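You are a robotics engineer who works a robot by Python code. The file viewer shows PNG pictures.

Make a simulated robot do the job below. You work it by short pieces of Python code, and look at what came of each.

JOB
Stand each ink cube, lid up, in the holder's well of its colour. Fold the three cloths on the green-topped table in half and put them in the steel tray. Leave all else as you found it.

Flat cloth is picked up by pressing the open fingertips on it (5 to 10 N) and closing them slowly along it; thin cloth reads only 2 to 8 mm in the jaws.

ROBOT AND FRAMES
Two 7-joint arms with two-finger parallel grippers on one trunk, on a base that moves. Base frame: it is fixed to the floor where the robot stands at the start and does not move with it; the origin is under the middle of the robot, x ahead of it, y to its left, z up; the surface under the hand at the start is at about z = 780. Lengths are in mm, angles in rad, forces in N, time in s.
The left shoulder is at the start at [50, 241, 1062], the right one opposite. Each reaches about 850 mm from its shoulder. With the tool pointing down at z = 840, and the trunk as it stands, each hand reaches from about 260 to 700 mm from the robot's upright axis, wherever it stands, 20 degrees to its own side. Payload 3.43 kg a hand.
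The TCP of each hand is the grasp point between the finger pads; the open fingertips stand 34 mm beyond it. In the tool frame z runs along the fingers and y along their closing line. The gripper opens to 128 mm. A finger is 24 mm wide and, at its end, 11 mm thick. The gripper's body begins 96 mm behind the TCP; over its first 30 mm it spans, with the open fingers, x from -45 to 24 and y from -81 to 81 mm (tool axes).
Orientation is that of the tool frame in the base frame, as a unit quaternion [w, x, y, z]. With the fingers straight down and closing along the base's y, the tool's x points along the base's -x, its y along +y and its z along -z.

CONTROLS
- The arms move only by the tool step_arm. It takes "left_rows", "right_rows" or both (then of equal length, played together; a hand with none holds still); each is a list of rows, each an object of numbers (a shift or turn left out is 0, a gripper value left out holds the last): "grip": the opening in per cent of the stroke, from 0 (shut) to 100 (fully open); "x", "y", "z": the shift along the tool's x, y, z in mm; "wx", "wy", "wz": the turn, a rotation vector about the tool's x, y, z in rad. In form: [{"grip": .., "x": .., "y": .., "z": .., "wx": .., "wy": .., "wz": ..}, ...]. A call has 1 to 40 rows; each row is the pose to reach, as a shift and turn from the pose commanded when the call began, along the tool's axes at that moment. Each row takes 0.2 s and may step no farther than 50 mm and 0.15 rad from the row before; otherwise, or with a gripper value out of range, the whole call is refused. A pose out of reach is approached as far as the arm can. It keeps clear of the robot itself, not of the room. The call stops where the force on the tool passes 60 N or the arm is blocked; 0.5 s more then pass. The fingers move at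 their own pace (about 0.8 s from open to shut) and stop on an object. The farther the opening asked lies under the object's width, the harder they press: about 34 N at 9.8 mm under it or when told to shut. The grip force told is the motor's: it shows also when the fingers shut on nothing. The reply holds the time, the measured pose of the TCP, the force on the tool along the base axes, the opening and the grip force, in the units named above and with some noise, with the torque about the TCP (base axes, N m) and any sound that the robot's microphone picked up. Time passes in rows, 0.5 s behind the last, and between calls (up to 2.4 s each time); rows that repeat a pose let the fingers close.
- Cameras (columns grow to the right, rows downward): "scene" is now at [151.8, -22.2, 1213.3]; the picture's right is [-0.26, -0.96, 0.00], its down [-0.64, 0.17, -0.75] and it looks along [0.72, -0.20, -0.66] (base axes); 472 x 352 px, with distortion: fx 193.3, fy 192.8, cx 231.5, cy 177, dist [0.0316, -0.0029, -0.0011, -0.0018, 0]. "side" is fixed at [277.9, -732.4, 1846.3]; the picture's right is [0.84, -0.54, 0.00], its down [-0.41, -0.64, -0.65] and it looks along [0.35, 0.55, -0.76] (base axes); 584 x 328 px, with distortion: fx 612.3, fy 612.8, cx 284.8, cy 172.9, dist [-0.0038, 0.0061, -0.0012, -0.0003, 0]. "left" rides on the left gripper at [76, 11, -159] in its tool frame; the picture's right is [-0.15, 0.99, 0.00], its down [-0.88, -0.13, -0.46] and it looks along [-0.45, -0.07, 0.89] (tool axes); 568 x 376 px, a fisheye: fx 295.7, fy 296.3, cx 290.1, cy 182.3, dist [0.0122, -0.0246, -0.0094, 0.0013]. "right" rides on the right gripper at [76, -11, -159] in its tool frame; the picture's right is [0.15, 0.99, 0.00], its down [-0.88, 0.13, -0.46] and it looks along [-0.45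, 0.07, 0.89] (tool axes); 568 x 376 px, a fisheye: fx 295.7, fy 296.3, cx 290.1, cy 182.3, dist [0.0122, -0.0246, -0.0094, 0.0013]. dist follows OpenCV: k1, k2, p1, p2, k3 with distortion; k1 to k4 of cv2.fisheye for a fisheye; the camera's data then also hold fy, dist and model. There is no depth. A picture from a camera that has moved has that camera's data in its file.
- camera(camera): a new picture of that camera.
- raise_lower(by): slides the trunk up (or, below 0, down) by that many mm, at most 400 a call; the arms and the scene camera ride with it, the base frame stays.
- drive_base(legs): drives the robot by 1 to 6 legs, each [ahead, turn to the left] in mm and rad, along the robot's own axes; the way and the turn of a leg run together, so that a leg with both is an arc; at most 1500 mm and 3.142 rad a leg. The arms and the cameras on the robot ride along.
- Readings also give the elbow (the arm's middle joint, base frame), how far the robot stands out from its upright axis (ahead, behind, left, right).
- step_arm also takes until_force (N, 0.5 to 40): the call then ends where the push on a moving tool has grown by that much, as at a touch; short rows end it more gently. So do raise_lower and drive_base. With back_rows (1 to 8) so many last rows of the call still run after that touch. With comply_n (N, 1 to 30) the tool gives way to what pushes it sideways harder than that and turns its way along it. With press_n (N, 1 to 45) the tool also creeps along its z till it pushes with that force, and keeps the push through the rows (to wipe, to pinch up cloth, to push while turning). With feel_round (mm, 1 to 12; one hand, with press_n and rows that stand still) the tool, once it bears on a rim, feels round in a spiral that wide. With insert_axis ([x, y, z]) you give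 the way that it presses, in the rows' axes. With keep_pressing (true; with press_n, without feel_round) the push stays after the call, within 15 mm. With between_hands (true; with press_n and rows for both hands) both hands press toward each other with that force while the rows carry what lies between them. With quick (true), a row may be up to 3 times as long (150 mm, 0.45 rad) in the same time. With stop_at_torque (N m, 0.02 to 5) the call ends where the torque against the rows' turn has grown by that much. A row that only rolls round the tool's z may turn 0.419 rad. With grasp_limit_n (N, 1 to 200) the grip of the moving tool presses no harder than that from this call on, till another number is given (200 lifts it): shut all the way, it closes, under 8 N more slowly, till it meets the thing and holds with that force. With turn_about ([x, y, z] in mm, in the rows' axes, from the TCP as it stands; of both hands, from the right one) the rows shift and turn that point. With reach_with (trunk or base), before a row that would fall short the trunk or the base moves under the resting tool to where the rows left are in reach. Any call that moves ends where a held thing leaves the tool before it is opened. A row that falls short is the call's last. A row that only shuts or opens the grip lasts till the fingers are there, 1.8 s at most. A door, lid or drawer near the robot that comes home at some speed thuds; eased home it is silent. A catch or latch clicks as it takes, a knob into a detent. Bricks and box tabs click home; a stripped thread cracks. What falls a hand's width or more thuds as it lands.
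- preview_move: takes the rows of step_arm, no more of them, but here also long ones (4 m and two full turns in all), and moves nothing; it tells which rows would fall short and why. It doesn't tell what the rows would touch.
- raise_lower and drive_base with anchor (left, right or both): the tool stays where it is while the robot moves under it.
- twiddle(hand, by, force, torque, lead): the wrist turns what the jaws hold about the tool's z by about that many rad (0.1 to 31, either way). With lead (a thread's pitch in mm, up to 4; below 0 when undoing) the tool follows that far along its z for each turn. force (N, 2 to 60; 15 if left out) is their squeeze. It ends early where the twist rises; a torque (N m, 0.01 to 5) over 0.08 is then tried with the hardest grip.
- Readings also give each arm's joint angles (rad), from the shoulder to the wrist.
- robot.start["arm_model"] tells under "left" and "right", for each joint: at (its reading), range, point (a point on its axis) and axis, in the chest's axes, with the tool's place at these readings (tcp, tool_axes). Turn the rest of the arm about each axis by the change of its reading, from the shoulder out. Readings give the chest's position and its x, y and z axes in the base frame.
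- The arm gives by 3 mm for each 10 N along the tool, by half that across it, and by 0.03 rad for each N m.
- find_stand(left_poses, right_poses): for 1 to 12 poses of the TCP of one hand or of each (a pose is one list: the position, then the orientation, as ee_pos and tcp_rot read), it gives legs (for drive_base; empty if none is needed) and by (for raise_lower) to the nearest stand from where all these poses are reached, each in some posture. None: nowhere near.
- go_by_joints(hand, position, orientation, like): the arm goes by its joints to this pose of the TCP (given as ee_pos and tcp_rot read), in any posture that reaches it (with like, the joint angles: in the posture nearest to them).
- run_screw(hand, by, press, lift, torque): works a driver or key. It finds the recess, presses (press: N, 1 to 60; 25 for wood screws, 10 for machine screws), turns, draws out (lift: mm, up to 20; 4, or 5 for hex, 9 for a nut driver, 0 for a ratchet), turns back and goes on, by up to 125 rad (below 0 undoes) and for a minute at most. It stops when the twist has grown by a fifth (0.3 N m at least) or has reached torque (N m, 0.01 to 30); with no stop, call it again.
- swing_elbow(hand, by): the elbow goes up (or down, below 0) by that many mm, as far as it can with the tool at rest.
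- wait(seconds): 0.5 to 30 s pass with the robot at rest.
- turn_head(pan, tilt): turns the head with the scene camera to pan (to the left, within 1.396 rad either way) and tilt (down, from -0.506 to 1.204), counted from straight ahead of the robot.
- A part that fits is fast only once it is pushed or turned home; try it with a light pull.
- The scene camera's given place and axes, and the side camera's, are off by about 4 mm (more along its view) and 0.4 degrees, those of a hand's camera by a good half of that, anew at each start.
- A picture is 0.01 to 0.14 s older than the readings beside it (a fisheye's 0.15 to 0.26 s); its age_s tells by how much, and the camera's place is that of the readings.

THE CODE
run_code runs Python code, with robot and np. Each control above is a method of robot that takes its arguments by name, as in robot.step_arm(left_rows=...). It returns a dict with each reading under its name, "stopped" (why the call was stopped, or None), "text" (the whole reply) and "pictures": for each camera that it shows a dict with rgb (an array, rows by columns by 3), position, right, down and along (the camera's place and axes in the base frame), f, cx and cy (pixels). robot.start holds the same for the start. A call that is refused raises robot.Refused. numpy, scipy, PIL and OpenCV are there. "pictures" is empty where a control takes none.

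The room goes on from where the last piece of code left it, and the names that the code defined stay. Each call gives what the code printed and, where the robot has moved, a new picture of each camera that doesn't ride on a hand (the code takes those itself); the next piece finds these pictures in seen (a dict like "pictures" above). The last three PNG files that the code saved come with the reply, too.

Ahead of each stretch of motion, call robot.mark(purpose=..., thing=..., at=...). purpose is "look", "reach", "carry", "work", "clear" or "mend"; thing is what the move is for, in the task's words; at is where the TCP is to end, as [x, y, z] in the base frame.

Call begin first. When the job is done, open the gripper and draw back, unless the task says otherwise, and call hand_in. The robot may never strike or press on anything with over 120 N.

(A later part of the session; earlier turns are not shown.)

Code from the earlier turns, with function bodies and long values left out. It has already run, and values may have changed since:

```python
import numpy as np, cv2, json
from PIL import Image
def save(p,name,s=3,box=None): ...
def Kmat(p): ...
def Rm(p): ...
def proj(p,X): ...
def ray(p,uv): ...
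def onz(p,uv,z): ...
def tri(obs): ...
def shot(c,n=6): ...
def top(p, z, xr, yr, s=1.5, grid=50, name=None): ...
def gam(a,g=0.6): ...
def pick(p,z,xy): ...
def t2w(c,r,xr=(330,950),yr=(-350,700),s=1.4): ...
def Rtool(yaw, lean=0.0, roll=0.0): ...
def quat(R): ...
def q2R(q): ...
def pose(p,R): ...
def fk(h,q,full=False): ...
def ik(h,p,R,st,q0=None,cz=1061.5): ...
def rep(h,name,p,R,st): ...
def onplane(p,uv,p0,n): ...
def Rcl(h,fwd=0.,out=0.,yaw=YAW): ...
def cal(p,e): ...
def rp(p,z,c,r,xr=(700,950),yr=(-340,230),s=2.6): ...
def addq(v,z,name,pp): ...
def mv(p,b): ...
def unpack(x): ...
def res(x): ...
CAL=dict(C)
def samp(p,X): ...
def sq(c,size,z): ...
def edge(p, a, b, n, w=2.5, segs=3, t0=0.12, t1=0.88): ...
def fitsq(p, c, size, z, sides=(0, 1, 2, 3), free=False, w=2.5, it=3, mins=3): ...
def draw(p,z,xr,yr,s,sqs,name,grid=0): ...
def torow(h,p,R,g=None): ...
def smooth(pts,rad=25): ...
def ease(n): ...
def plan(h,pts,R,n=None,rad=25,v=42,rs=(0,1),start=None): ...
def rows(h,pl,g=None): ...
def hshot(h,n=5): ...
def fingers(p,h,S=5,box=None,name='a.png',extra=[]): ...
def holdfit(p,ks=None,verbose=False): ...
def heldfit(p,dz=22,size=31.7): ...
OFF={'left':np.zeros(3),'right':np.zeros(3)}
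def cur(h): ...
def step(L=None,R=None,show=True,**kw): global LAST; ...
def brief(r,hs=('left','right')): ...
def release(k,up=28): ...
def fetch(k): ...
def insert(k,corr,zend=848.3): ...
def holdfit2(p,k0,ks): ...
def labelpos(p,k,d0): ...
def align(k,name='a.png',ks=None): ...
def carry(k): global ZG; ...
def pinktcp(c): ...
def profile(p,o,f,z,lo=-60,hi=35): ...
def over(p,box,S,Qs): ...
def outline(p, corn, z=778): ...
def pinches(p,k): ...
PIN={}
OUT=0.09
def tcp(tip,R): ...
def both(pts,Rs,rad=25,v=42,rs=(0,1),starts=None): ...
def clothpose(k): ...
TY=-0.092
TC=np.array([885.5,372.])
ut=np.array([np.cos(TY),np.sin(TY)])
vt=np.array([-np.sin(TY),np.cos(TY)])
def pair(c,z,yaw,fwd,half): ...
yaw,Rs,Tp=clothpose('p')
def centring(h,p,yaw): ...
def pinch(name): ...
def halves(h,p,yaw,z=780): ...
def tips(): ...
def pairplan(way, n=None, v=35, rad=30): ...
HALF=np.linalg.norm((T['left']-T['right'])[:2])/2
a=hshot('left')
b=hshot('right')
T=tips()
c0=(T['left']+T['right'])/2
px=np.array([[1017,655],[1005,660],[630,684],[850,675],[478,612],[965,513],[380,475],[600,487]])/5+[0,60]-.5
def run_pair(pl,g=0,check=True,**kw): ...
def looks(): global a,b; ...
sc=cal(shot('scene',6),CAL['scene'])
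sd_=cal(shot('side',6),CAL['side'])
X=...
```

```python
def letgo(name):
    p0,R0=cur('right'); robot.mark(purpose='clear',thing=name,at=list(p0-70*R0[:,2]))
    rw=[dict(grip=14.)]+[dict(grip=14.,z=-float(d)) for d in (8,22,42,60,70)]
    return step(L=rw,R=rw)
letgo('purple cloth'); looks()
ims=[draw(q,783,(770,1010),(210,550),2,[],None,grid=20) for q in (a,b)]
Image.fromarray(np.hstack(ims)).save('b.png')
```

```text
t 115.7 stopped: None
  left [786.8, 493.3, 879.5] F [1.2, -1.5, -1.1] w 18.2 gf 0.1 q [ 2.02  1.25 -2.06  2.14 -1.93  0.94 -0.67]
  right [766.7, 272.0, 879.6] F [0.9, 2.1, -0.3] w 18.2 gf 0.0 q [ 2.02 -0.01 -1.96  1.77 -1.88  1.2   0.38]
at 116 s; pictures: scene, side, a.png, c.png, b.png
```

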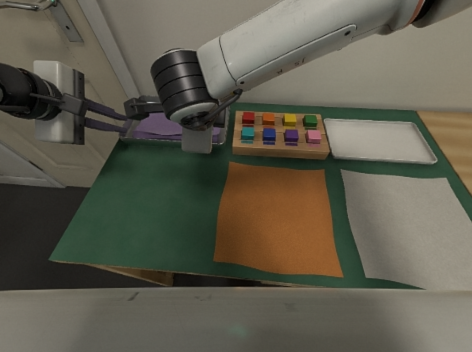

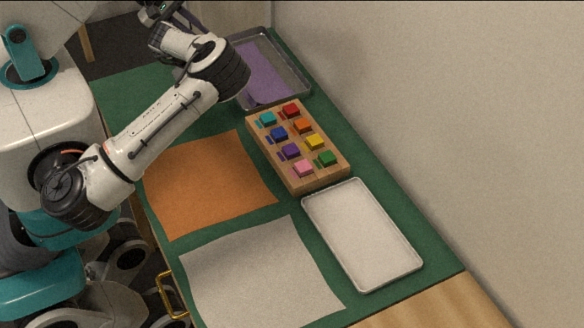

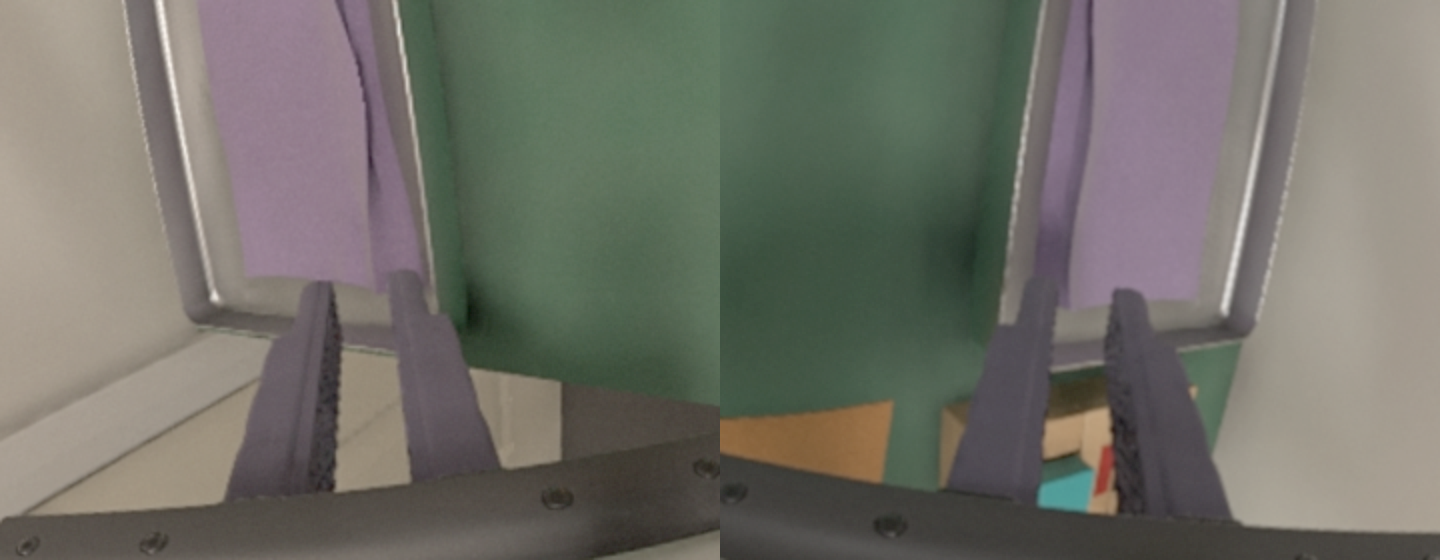

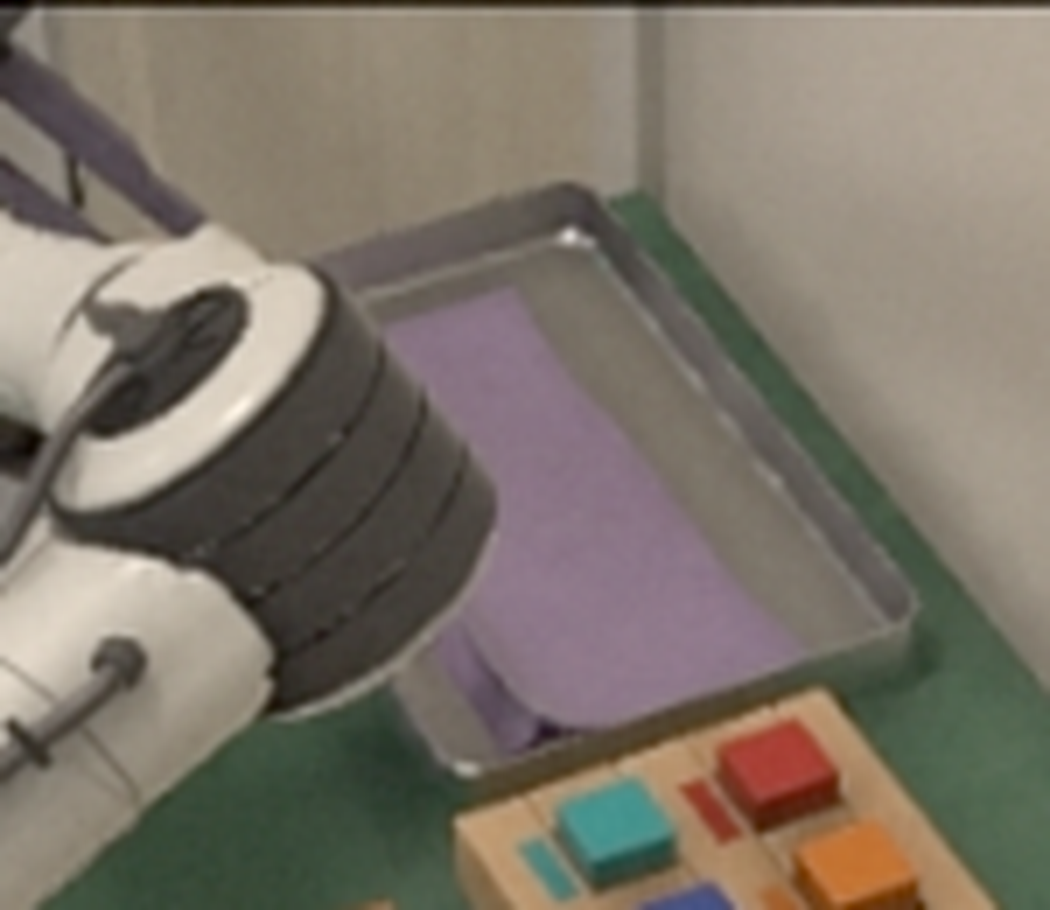

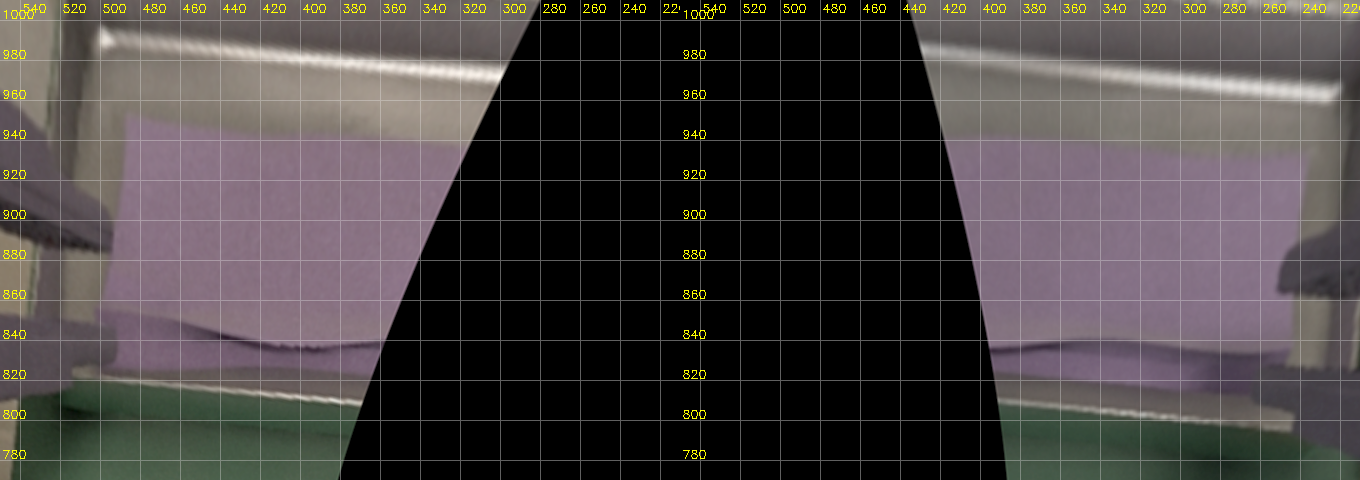

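```python
def goto_cloth(k,name,g=28,z=785.5):
    global yaw
    a_,b_=PIN[k]; yaw=-np.arctan2(a_[0]-b_[0],a_[1]-b_[1]); c=(a_+b_)/2; half=np.linalg.norm(a_-b_)/2
    pl=pairplan([(c+25*ut,835,yaw,0.0,half),(c,z,yaw,0,half)],v=42,rad=45)
    robot.mark(purpose='reach',thing=name,at=list(pl['right'][-1][0]))
    return pl
pl=goto_cloth('o','orange cloth'); print(len(pl['left']))
for p_,R_ in pl['right']: print((p_+34*R_[:,2]).round(),end=' ')
run_pair(pl,28)
a=hshot('left'); b=hshot('right')
ml=centring('left',a,yaw); mr=centring('right',b,yaw)
print([np.round(cur(h)[1][2,1],4) for h in('left','right')])
ims=[draw(q,783,(770,1010),(210,550),3,[],None,grid=20) for q in (cal(shot('scene',8),CAL['scene']),)]
Image.fromarray(np.hstack(ims)).save('b.png'); save(gam(shot('side',8)['rgb'],.7),'c.png',7,(180,0,330,130))
```

```text
12
[782. 265. 852.] [767. 244. 851.] [747. 213. 849.] [726. 182. 846.] [705. 151. 844.] [684. 120. 842.] [663.  89. 840.] [643.  58. 838.] [620.  29. 831.] [601.  15. 810.] [591.  14. 792.] [587.  15. 786.] t 118.5 stopped: None
  left [611.4, 219.2, 819.1] F [-0.5, 0.0, 0.0] w 36.2 gf 0.1 q [ 1.88  0.31 -1.89  2.04 -1.4   1.16 -0.03]
  right [586.8, 12.0, 819.7] F [0.4, 0.4, -0.2] w 36.2 gf 0.1 q [ 2.    1.01 -2.06  2.4  -1.49  1.24 -0.14]
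left far/near [ 121.8 -122.8] mid -0.5
right far/near [ 120.4 -122.7] mid -1.1
[np.float64(-0.0096), np.float64(-0.0022)]
at 118 s; pictures: scene, side, b.png, c.png
```

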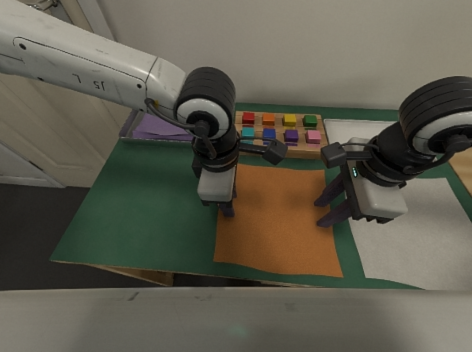

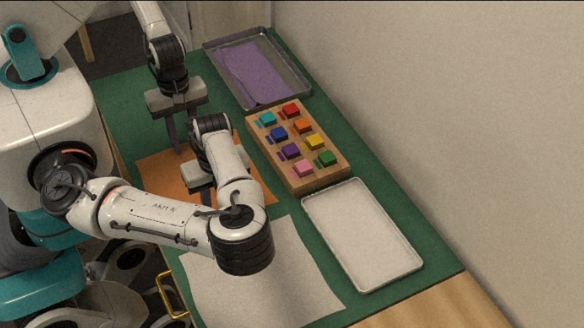

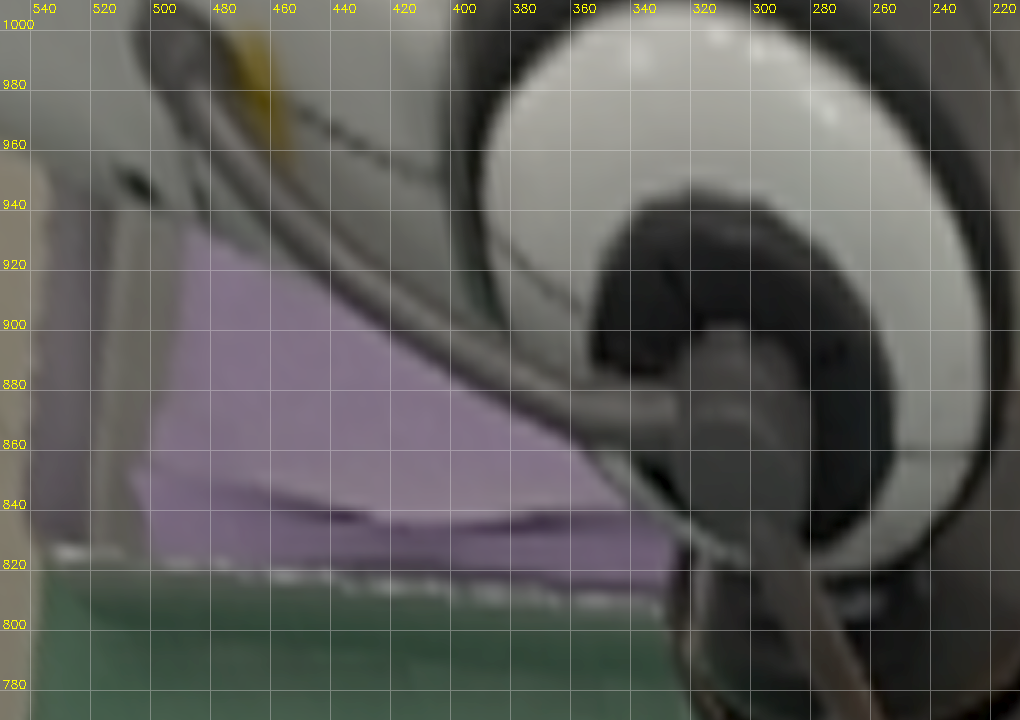

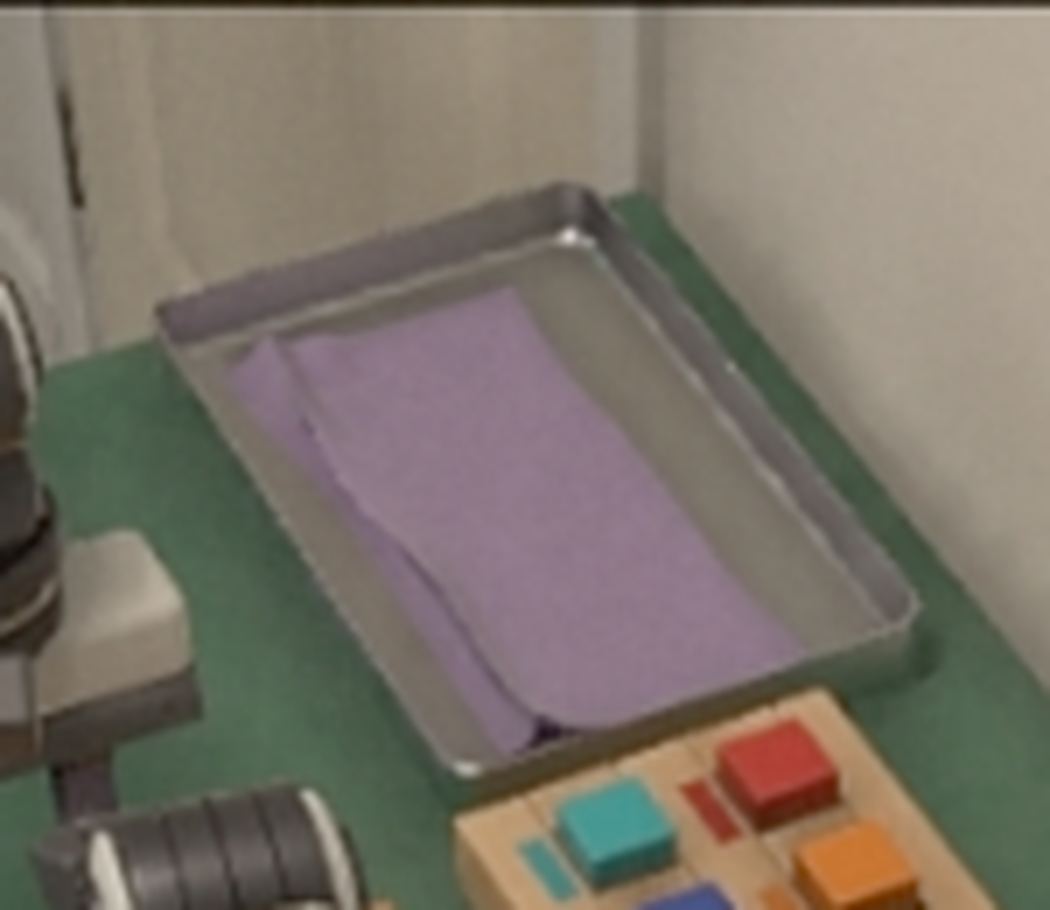

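```python
r=robot.camera(camera='left'); print([k for k in r.keys()]); 
if 'left_tcp_rot' in r:
    LAST=r; print(r['time'],[np.round(cur(h)[1][2,1],4) for h in('left','right')],cur('left')[0],cur('right')[0])
def pinch(name,sh={'left':0,'right':0},gs=(28,28,28,21,14,7,0,0)):
    robot.mark(purpose='work',thing=name,at=list(cur('right')[0]-[0,0,3]))
    u3=np.array([np.cos(yaw),np.sin(yaw),0]); rw={}
    for h in('left','right'):
        p0,R0=cur(h); base=torow(h,p0+sh[h]*u3,Rcl(h,0,OUT,yaw)); rw[h]=[dict(base,grip=float(g)) for g in gs]
    return step(L=rw['left'],R=rw['right'],press_n=9)
r=pinch('orange cloth',{'left':0,'right':0})
print([np.round(cur(h)[1][2,1],4) for h in('left','right')])
a=hshot('left'); b=hshot('right')
halves('left',a,yaw); halves('right',b,yaw)
ims=[draw(q,780,(450,750),(-40,260),2.2,[],None,grid=20) for q in (a,b)]
Image.fromarray(np.hstack(ims)).save('b.png')
Image.fromarray(np.hstack([over(q,(230,80,350,200),6,[]) for q in (a,b)])).save('a.png')
```

```text
['stopped', 'text', 'taken', 'pictures']
t 125.5 stopped: None
  left [612.5, 218.6, 816.5] F [0.9, 0.7, 10.2] w 2.6 gf 15.6 q [ 1.87  0.31 -1.89  2.03 -1.4   1.16 -0.03]
  right [586.4, 13.7, 816.2] F [0.1, 0.1, 8.1] w 2.2 gf 33.9 q [ 1.98  1.   -2.06  2.4  -1.52  1.23 -0.13]
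[np.float64(0.0006), np.float64(0.0049)]
left far/near [ 107.2 -112.1]
right far/near [ 110.1 -109. ]
at 126 s; pictures: scene, side, b.png, a.png
```

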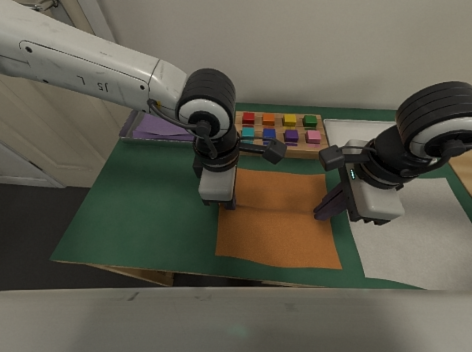

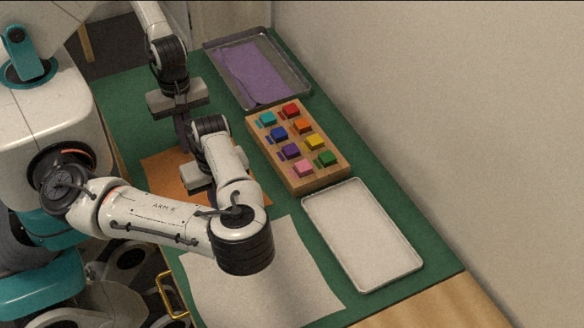

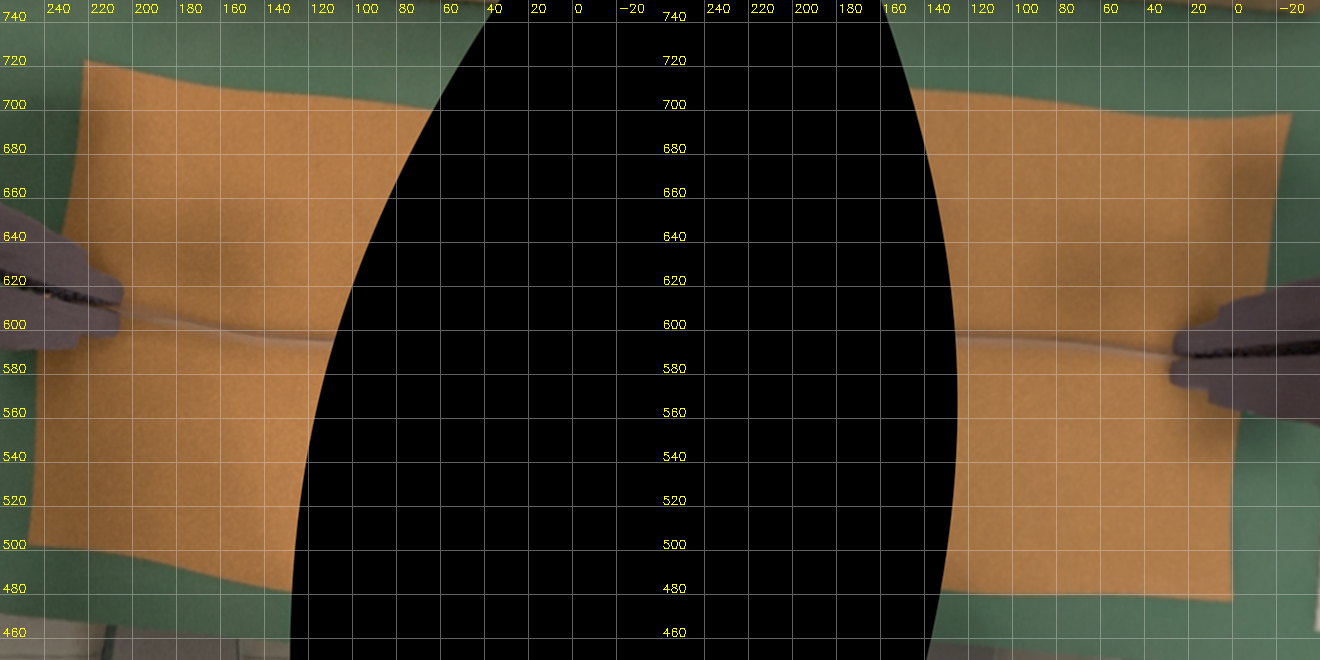

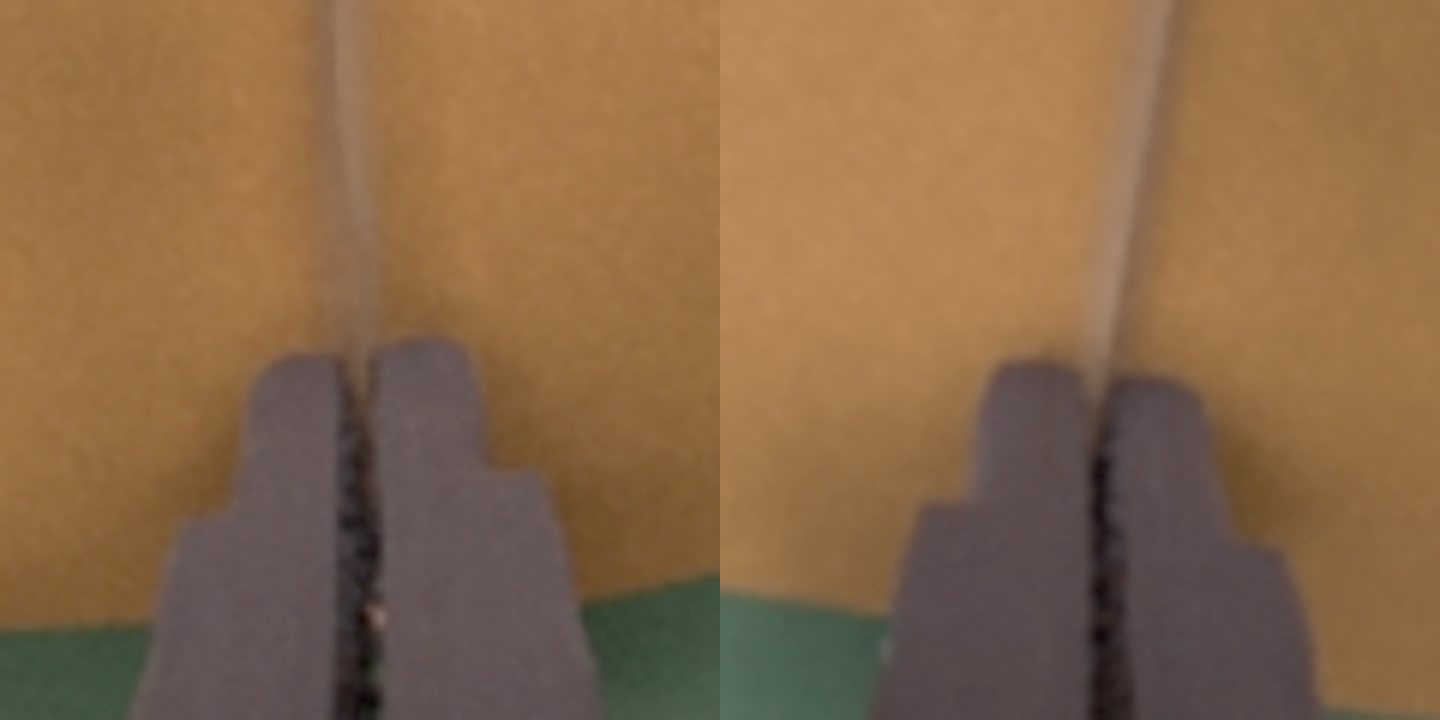

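```python
T=tips(); cp=((T['left']+T['right'])/2)[:2]; HALF=np.linalg.norm((T['left']-T['right'])[:2])/2-0.5; print(cp,HALF)
OFF['left']=np.array([0,0,-2.]); OFF['right']=np.array([0,0,-2.])
pl=pairplan([(cp+5*ut,880,yaw,0.03,HALF),(cp+18*ut+20*vt,935,TY,0.1,HALF)],v=25,rad=40)
robot.mark(purpose='work',thing='orange cloth',at=list(pl['right'][-1][0]))
r=run_pair(pl); assert r['left_gripper_width']>1.5 and r['right_gripper_width']>1.5
a=hshot('left'); b=hshot('right')
Image.fromarray(np.hstack([over(q,(150,0,430,260),2,[]) for q in (a,b)])).save('a.png')
save(gam(shot('scene',5)['rgb'],.7),'b.png',5,(130,60,410,280))
save(gam(shot('side',5)['rgb'],.7),'c.png',5,(100,30,360,230))
```

```text
[599.52085028 116.07257901] 99.7643195055912
t 127.6 stopped: None
  left [624.9, 237.3, 967.2] F [-0.7, -1.2, -1.3] w 2.4 gf 15.3 q [ 2.13  0.43 -1.66  2.   -1.13  1.4  -0.13]
  right [607.3, 31.0, 968.0] F [0.1, 1.6, -0.1] w 2.2 gf 34.1 q [ 2.27  0.94 -1.79  2.26 -1.1   1.48 -0.2 ]
at 128 s; pictures: scene, side, a.png, b.png, c.png
```

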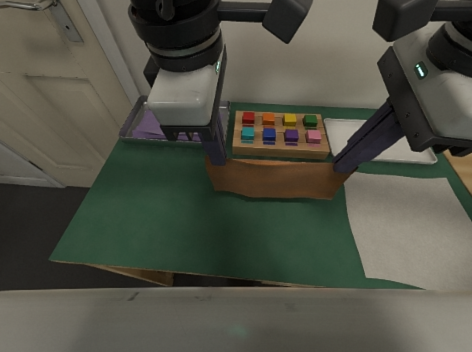

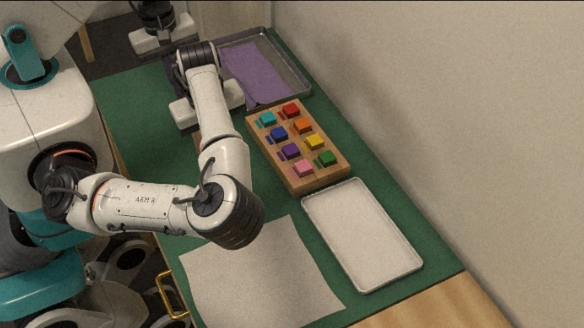

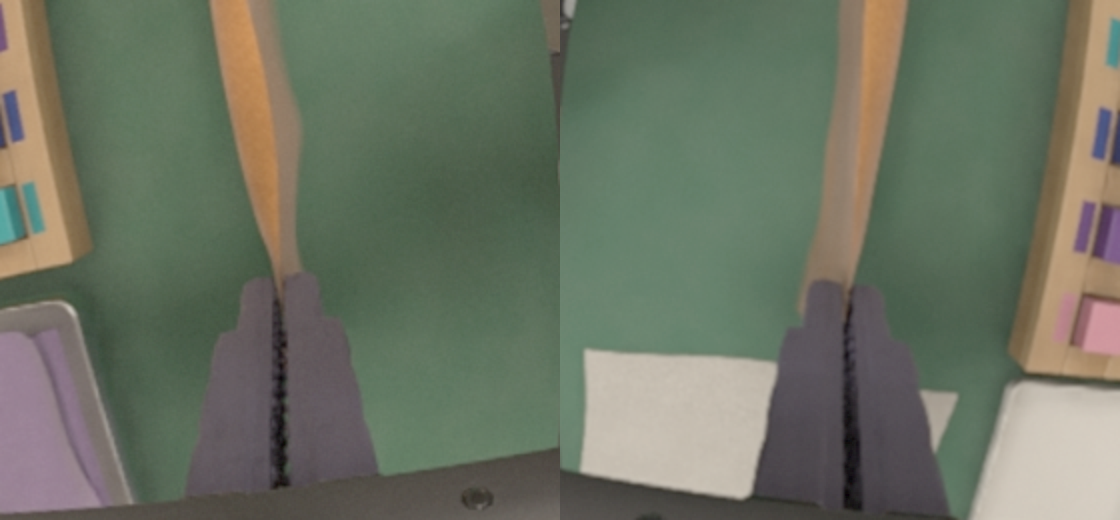

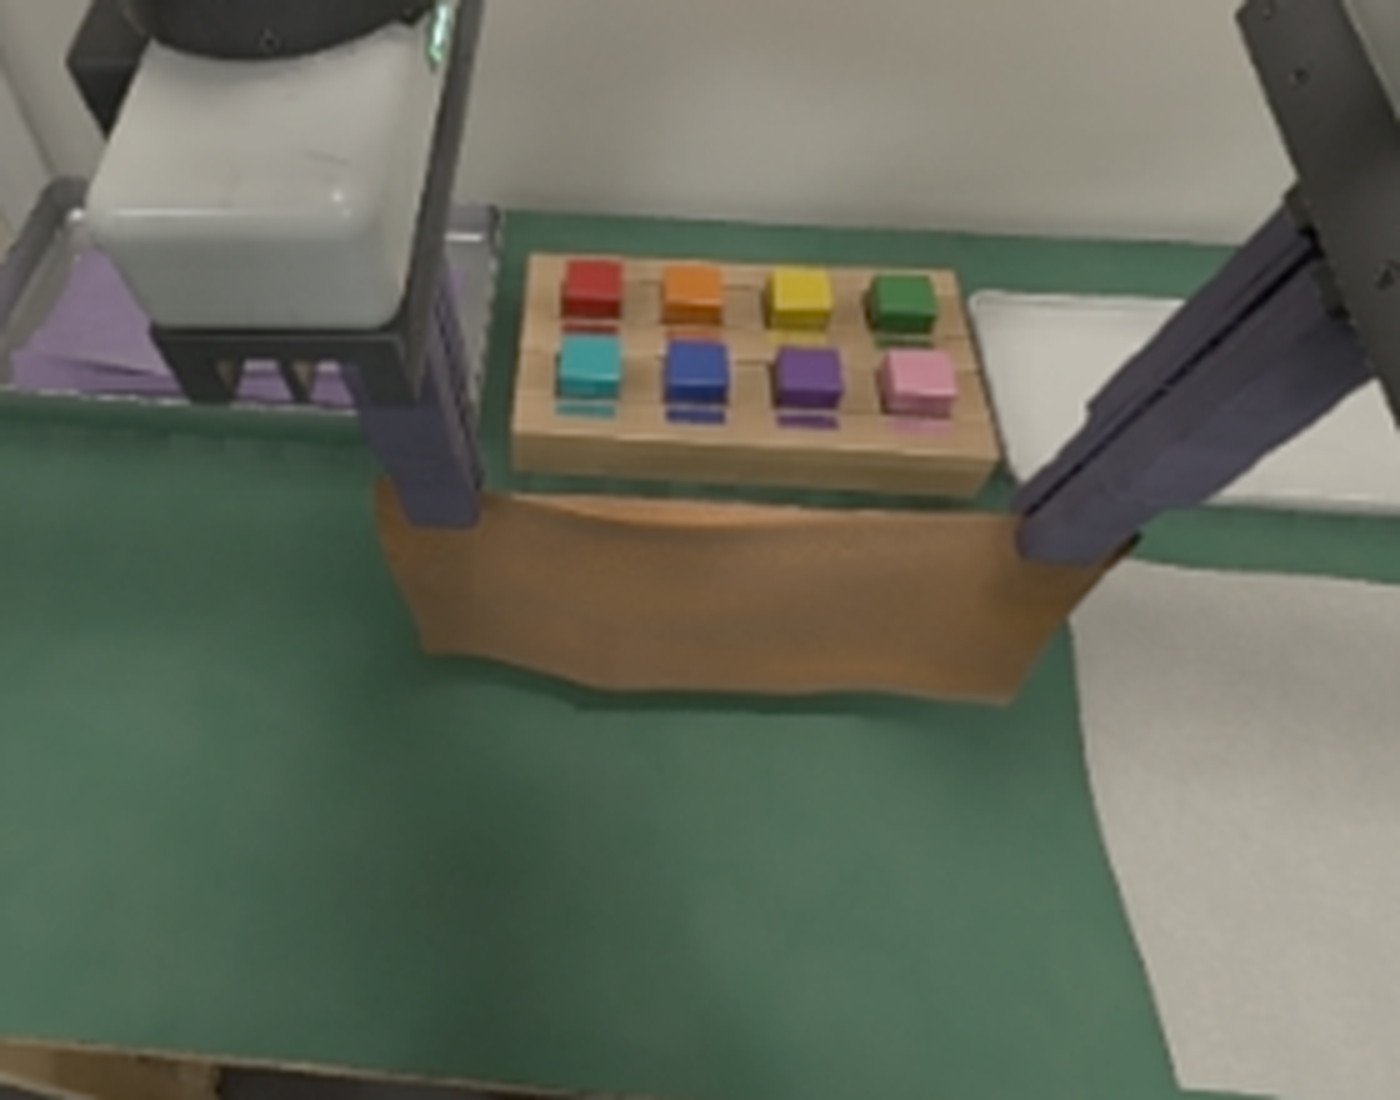

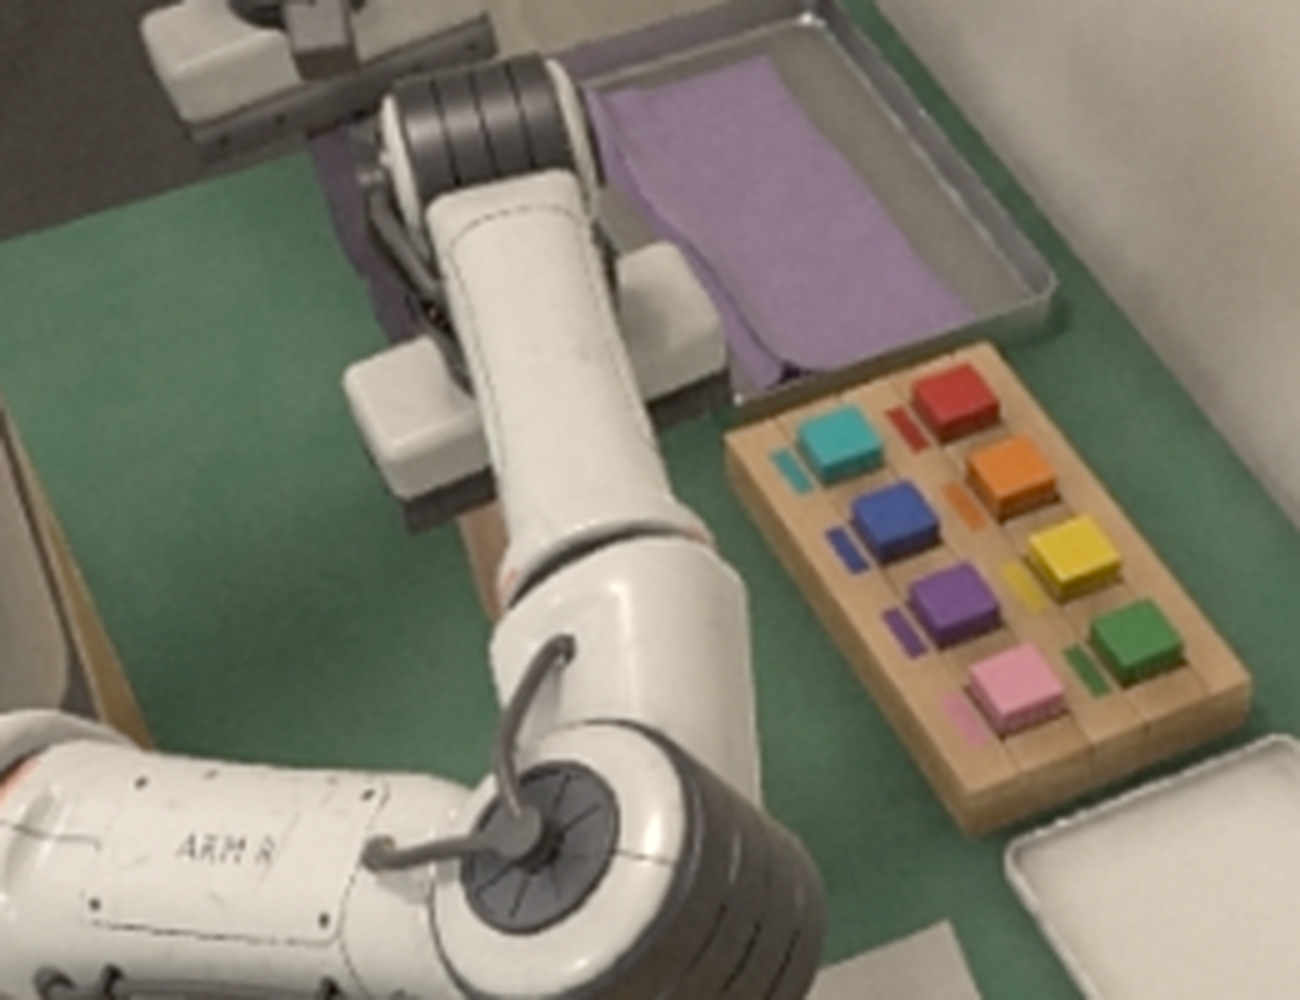

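```python
robot.mark(purpose='carry',thing='orange cloth',at=list(pair(TC-42*ut,802,TY,.65,HALF)['right'][0]))
run_pair(pairplan([(TC-175*ut-25*vt,948,TY,.22,HALF),(TC-80*ut,948,TY,.35,HALF),(TC+45*ut,944,TY,.5,HALF),(TC+72*ut,912,TY,.5,HALF)],v=32,rad=60))
looks()
```

```text
t 132.4 stopped: None
  left [949.9, 470.8, 941.5] F [0.4, -0.7, 0.3] w 2.4 gf 14.7 q [ 1.84  0.7  -1.74  1.24 -1.51  1.15 -1.13]
  right [930.8, 265.7, 941.3] F [0.4, 1.9, 0.4] w 2.2 gf 34.1 q [ 1.9  -0.14 -1.92  0.84 -1.46  1.18 -0.52]
at 133 s; pictures: scene, side, a.png, b.png, c.png
```

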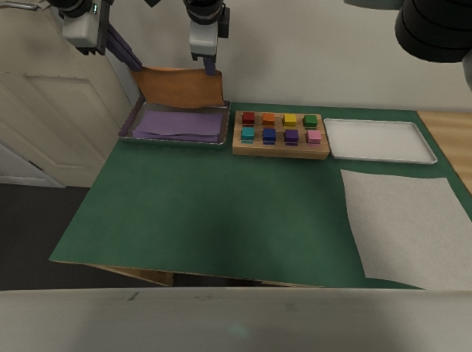

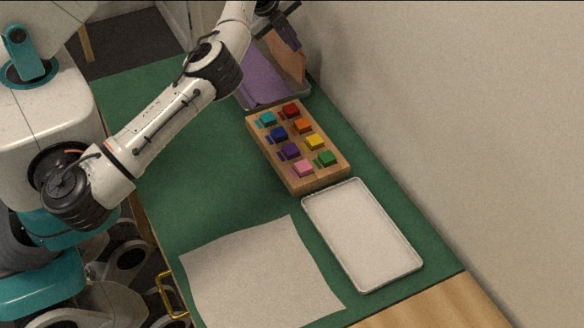

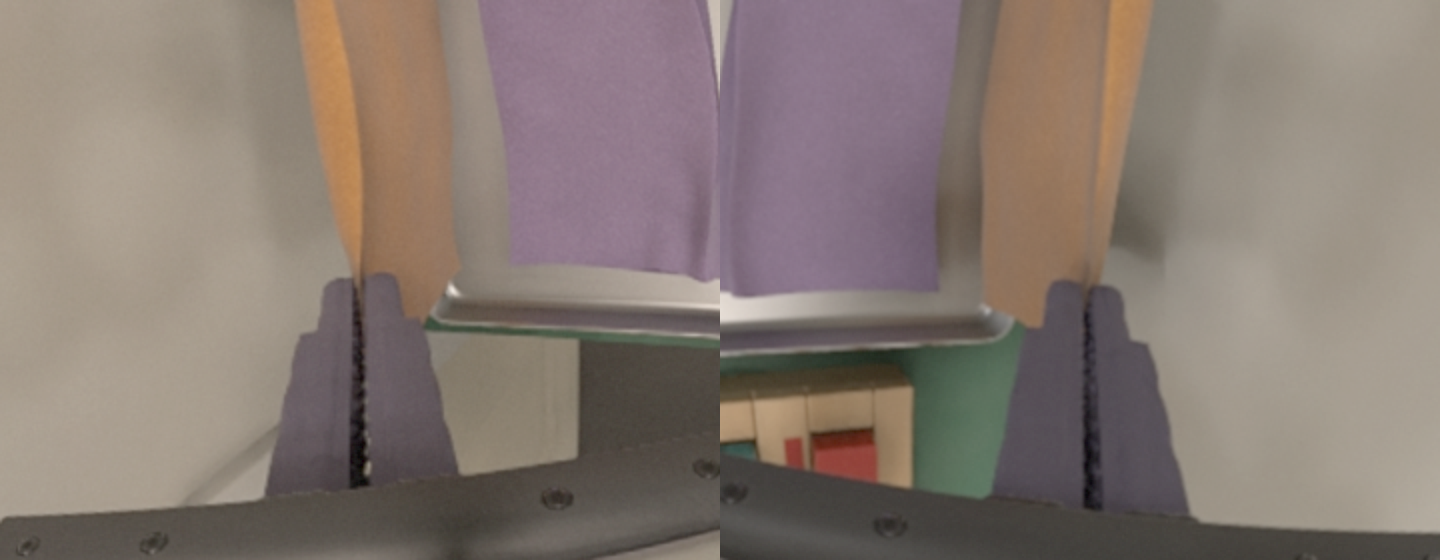

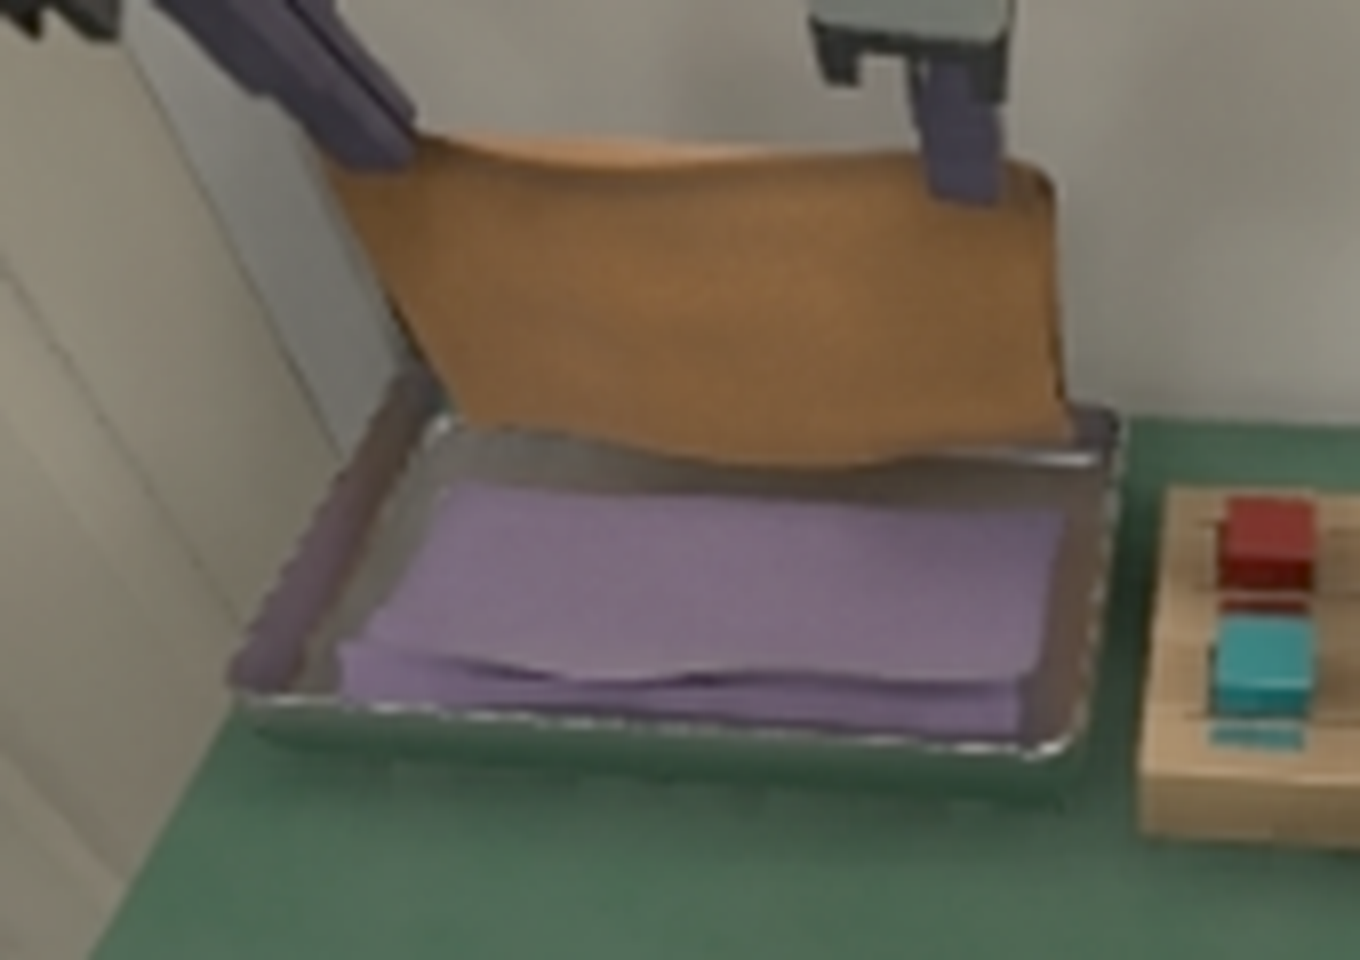

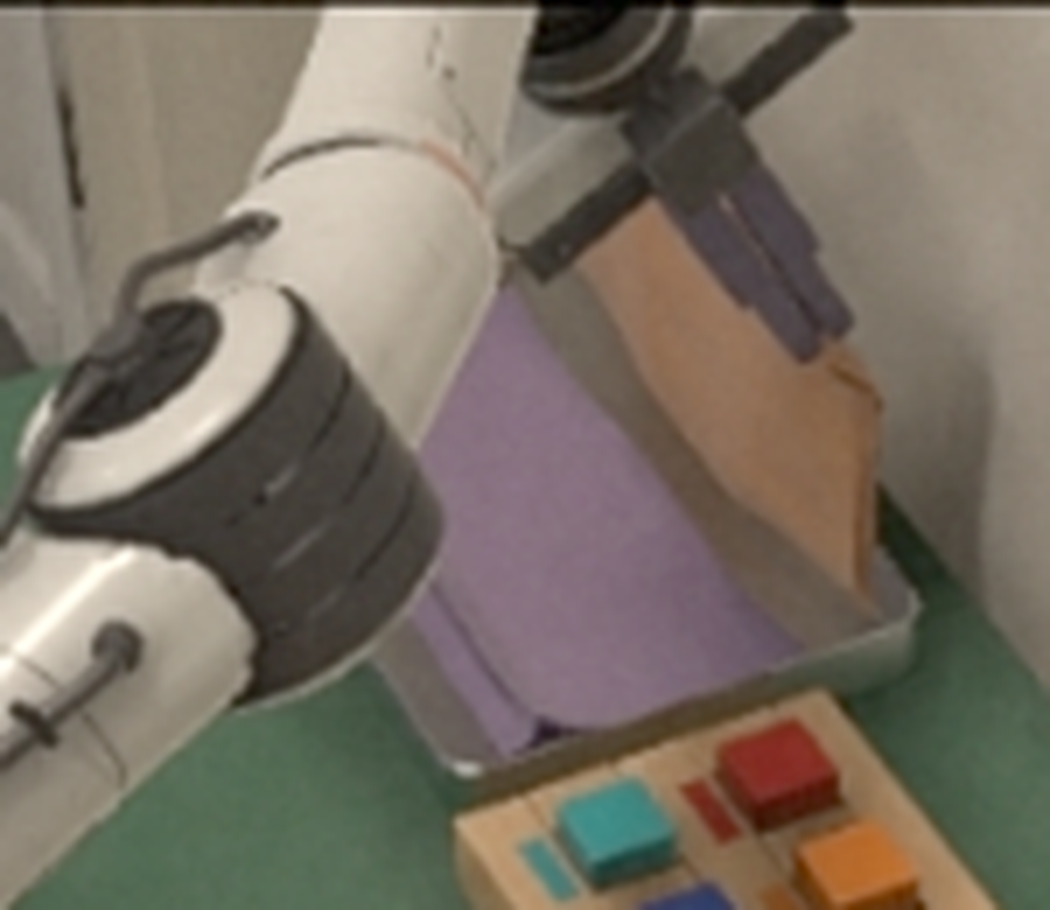

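```python
run_pair(pairplan([(TC+60*ut,897,TY,.51,HALF),(TC+28*ut,885,TY,.54,HALF),(TC-13*ut,850,TY,.6,HALF),(TC-42*ut,802,TY,.65,HALF)],v=18,rad=22))
a=hshot('left'); b=hshot('right'); Image.fromarray(np.hstack([over(q,(110,0,470,280),2,[]) for q in (a,b)])).save('d.png')
letgo('orange cloth'); looks()
ims=[draw(q,787,(770,1010),(210,550),2,[],None,grid=20) for q in (a,b)]
Image.fromarray(np.hstack(ims)).save('b.png')
```

```text
t 135.4 stopped: None
  left [832.6, 479.8, 828.4] F [0.0, -1.4, 1.0] w 2.4 gf 14.4 q [ 1.71  1.12 -1.89  1.96 -2.06  0.86 -0.62]
  right [814.2, 275.9, 828.9] F [1.4, 1.9, -0.1] w 2.2 gf 33.9 q [ 1.97 -0.11 -2.15  1.57 -1.88  1.01  0.34]
t 137.5 stopped: None
  left [791.3, 489.8, 884.4] F [1.5, -1.7, -1.0] w 17.5 gf 0.0 q [ 1.83  1.26 -1.82  2.13 -1.95  1.01 -0.68]
  right [771.2, 273.1, 884.7] F [0.4, 1.6, -1.3] w 18.0 gf 0.0 q [ 2.12 -0.06 -2.05  1.74 -1.78  1.09  0.38]
at 138 s; pictures: scene, side, a.png, c.png, b.png
```

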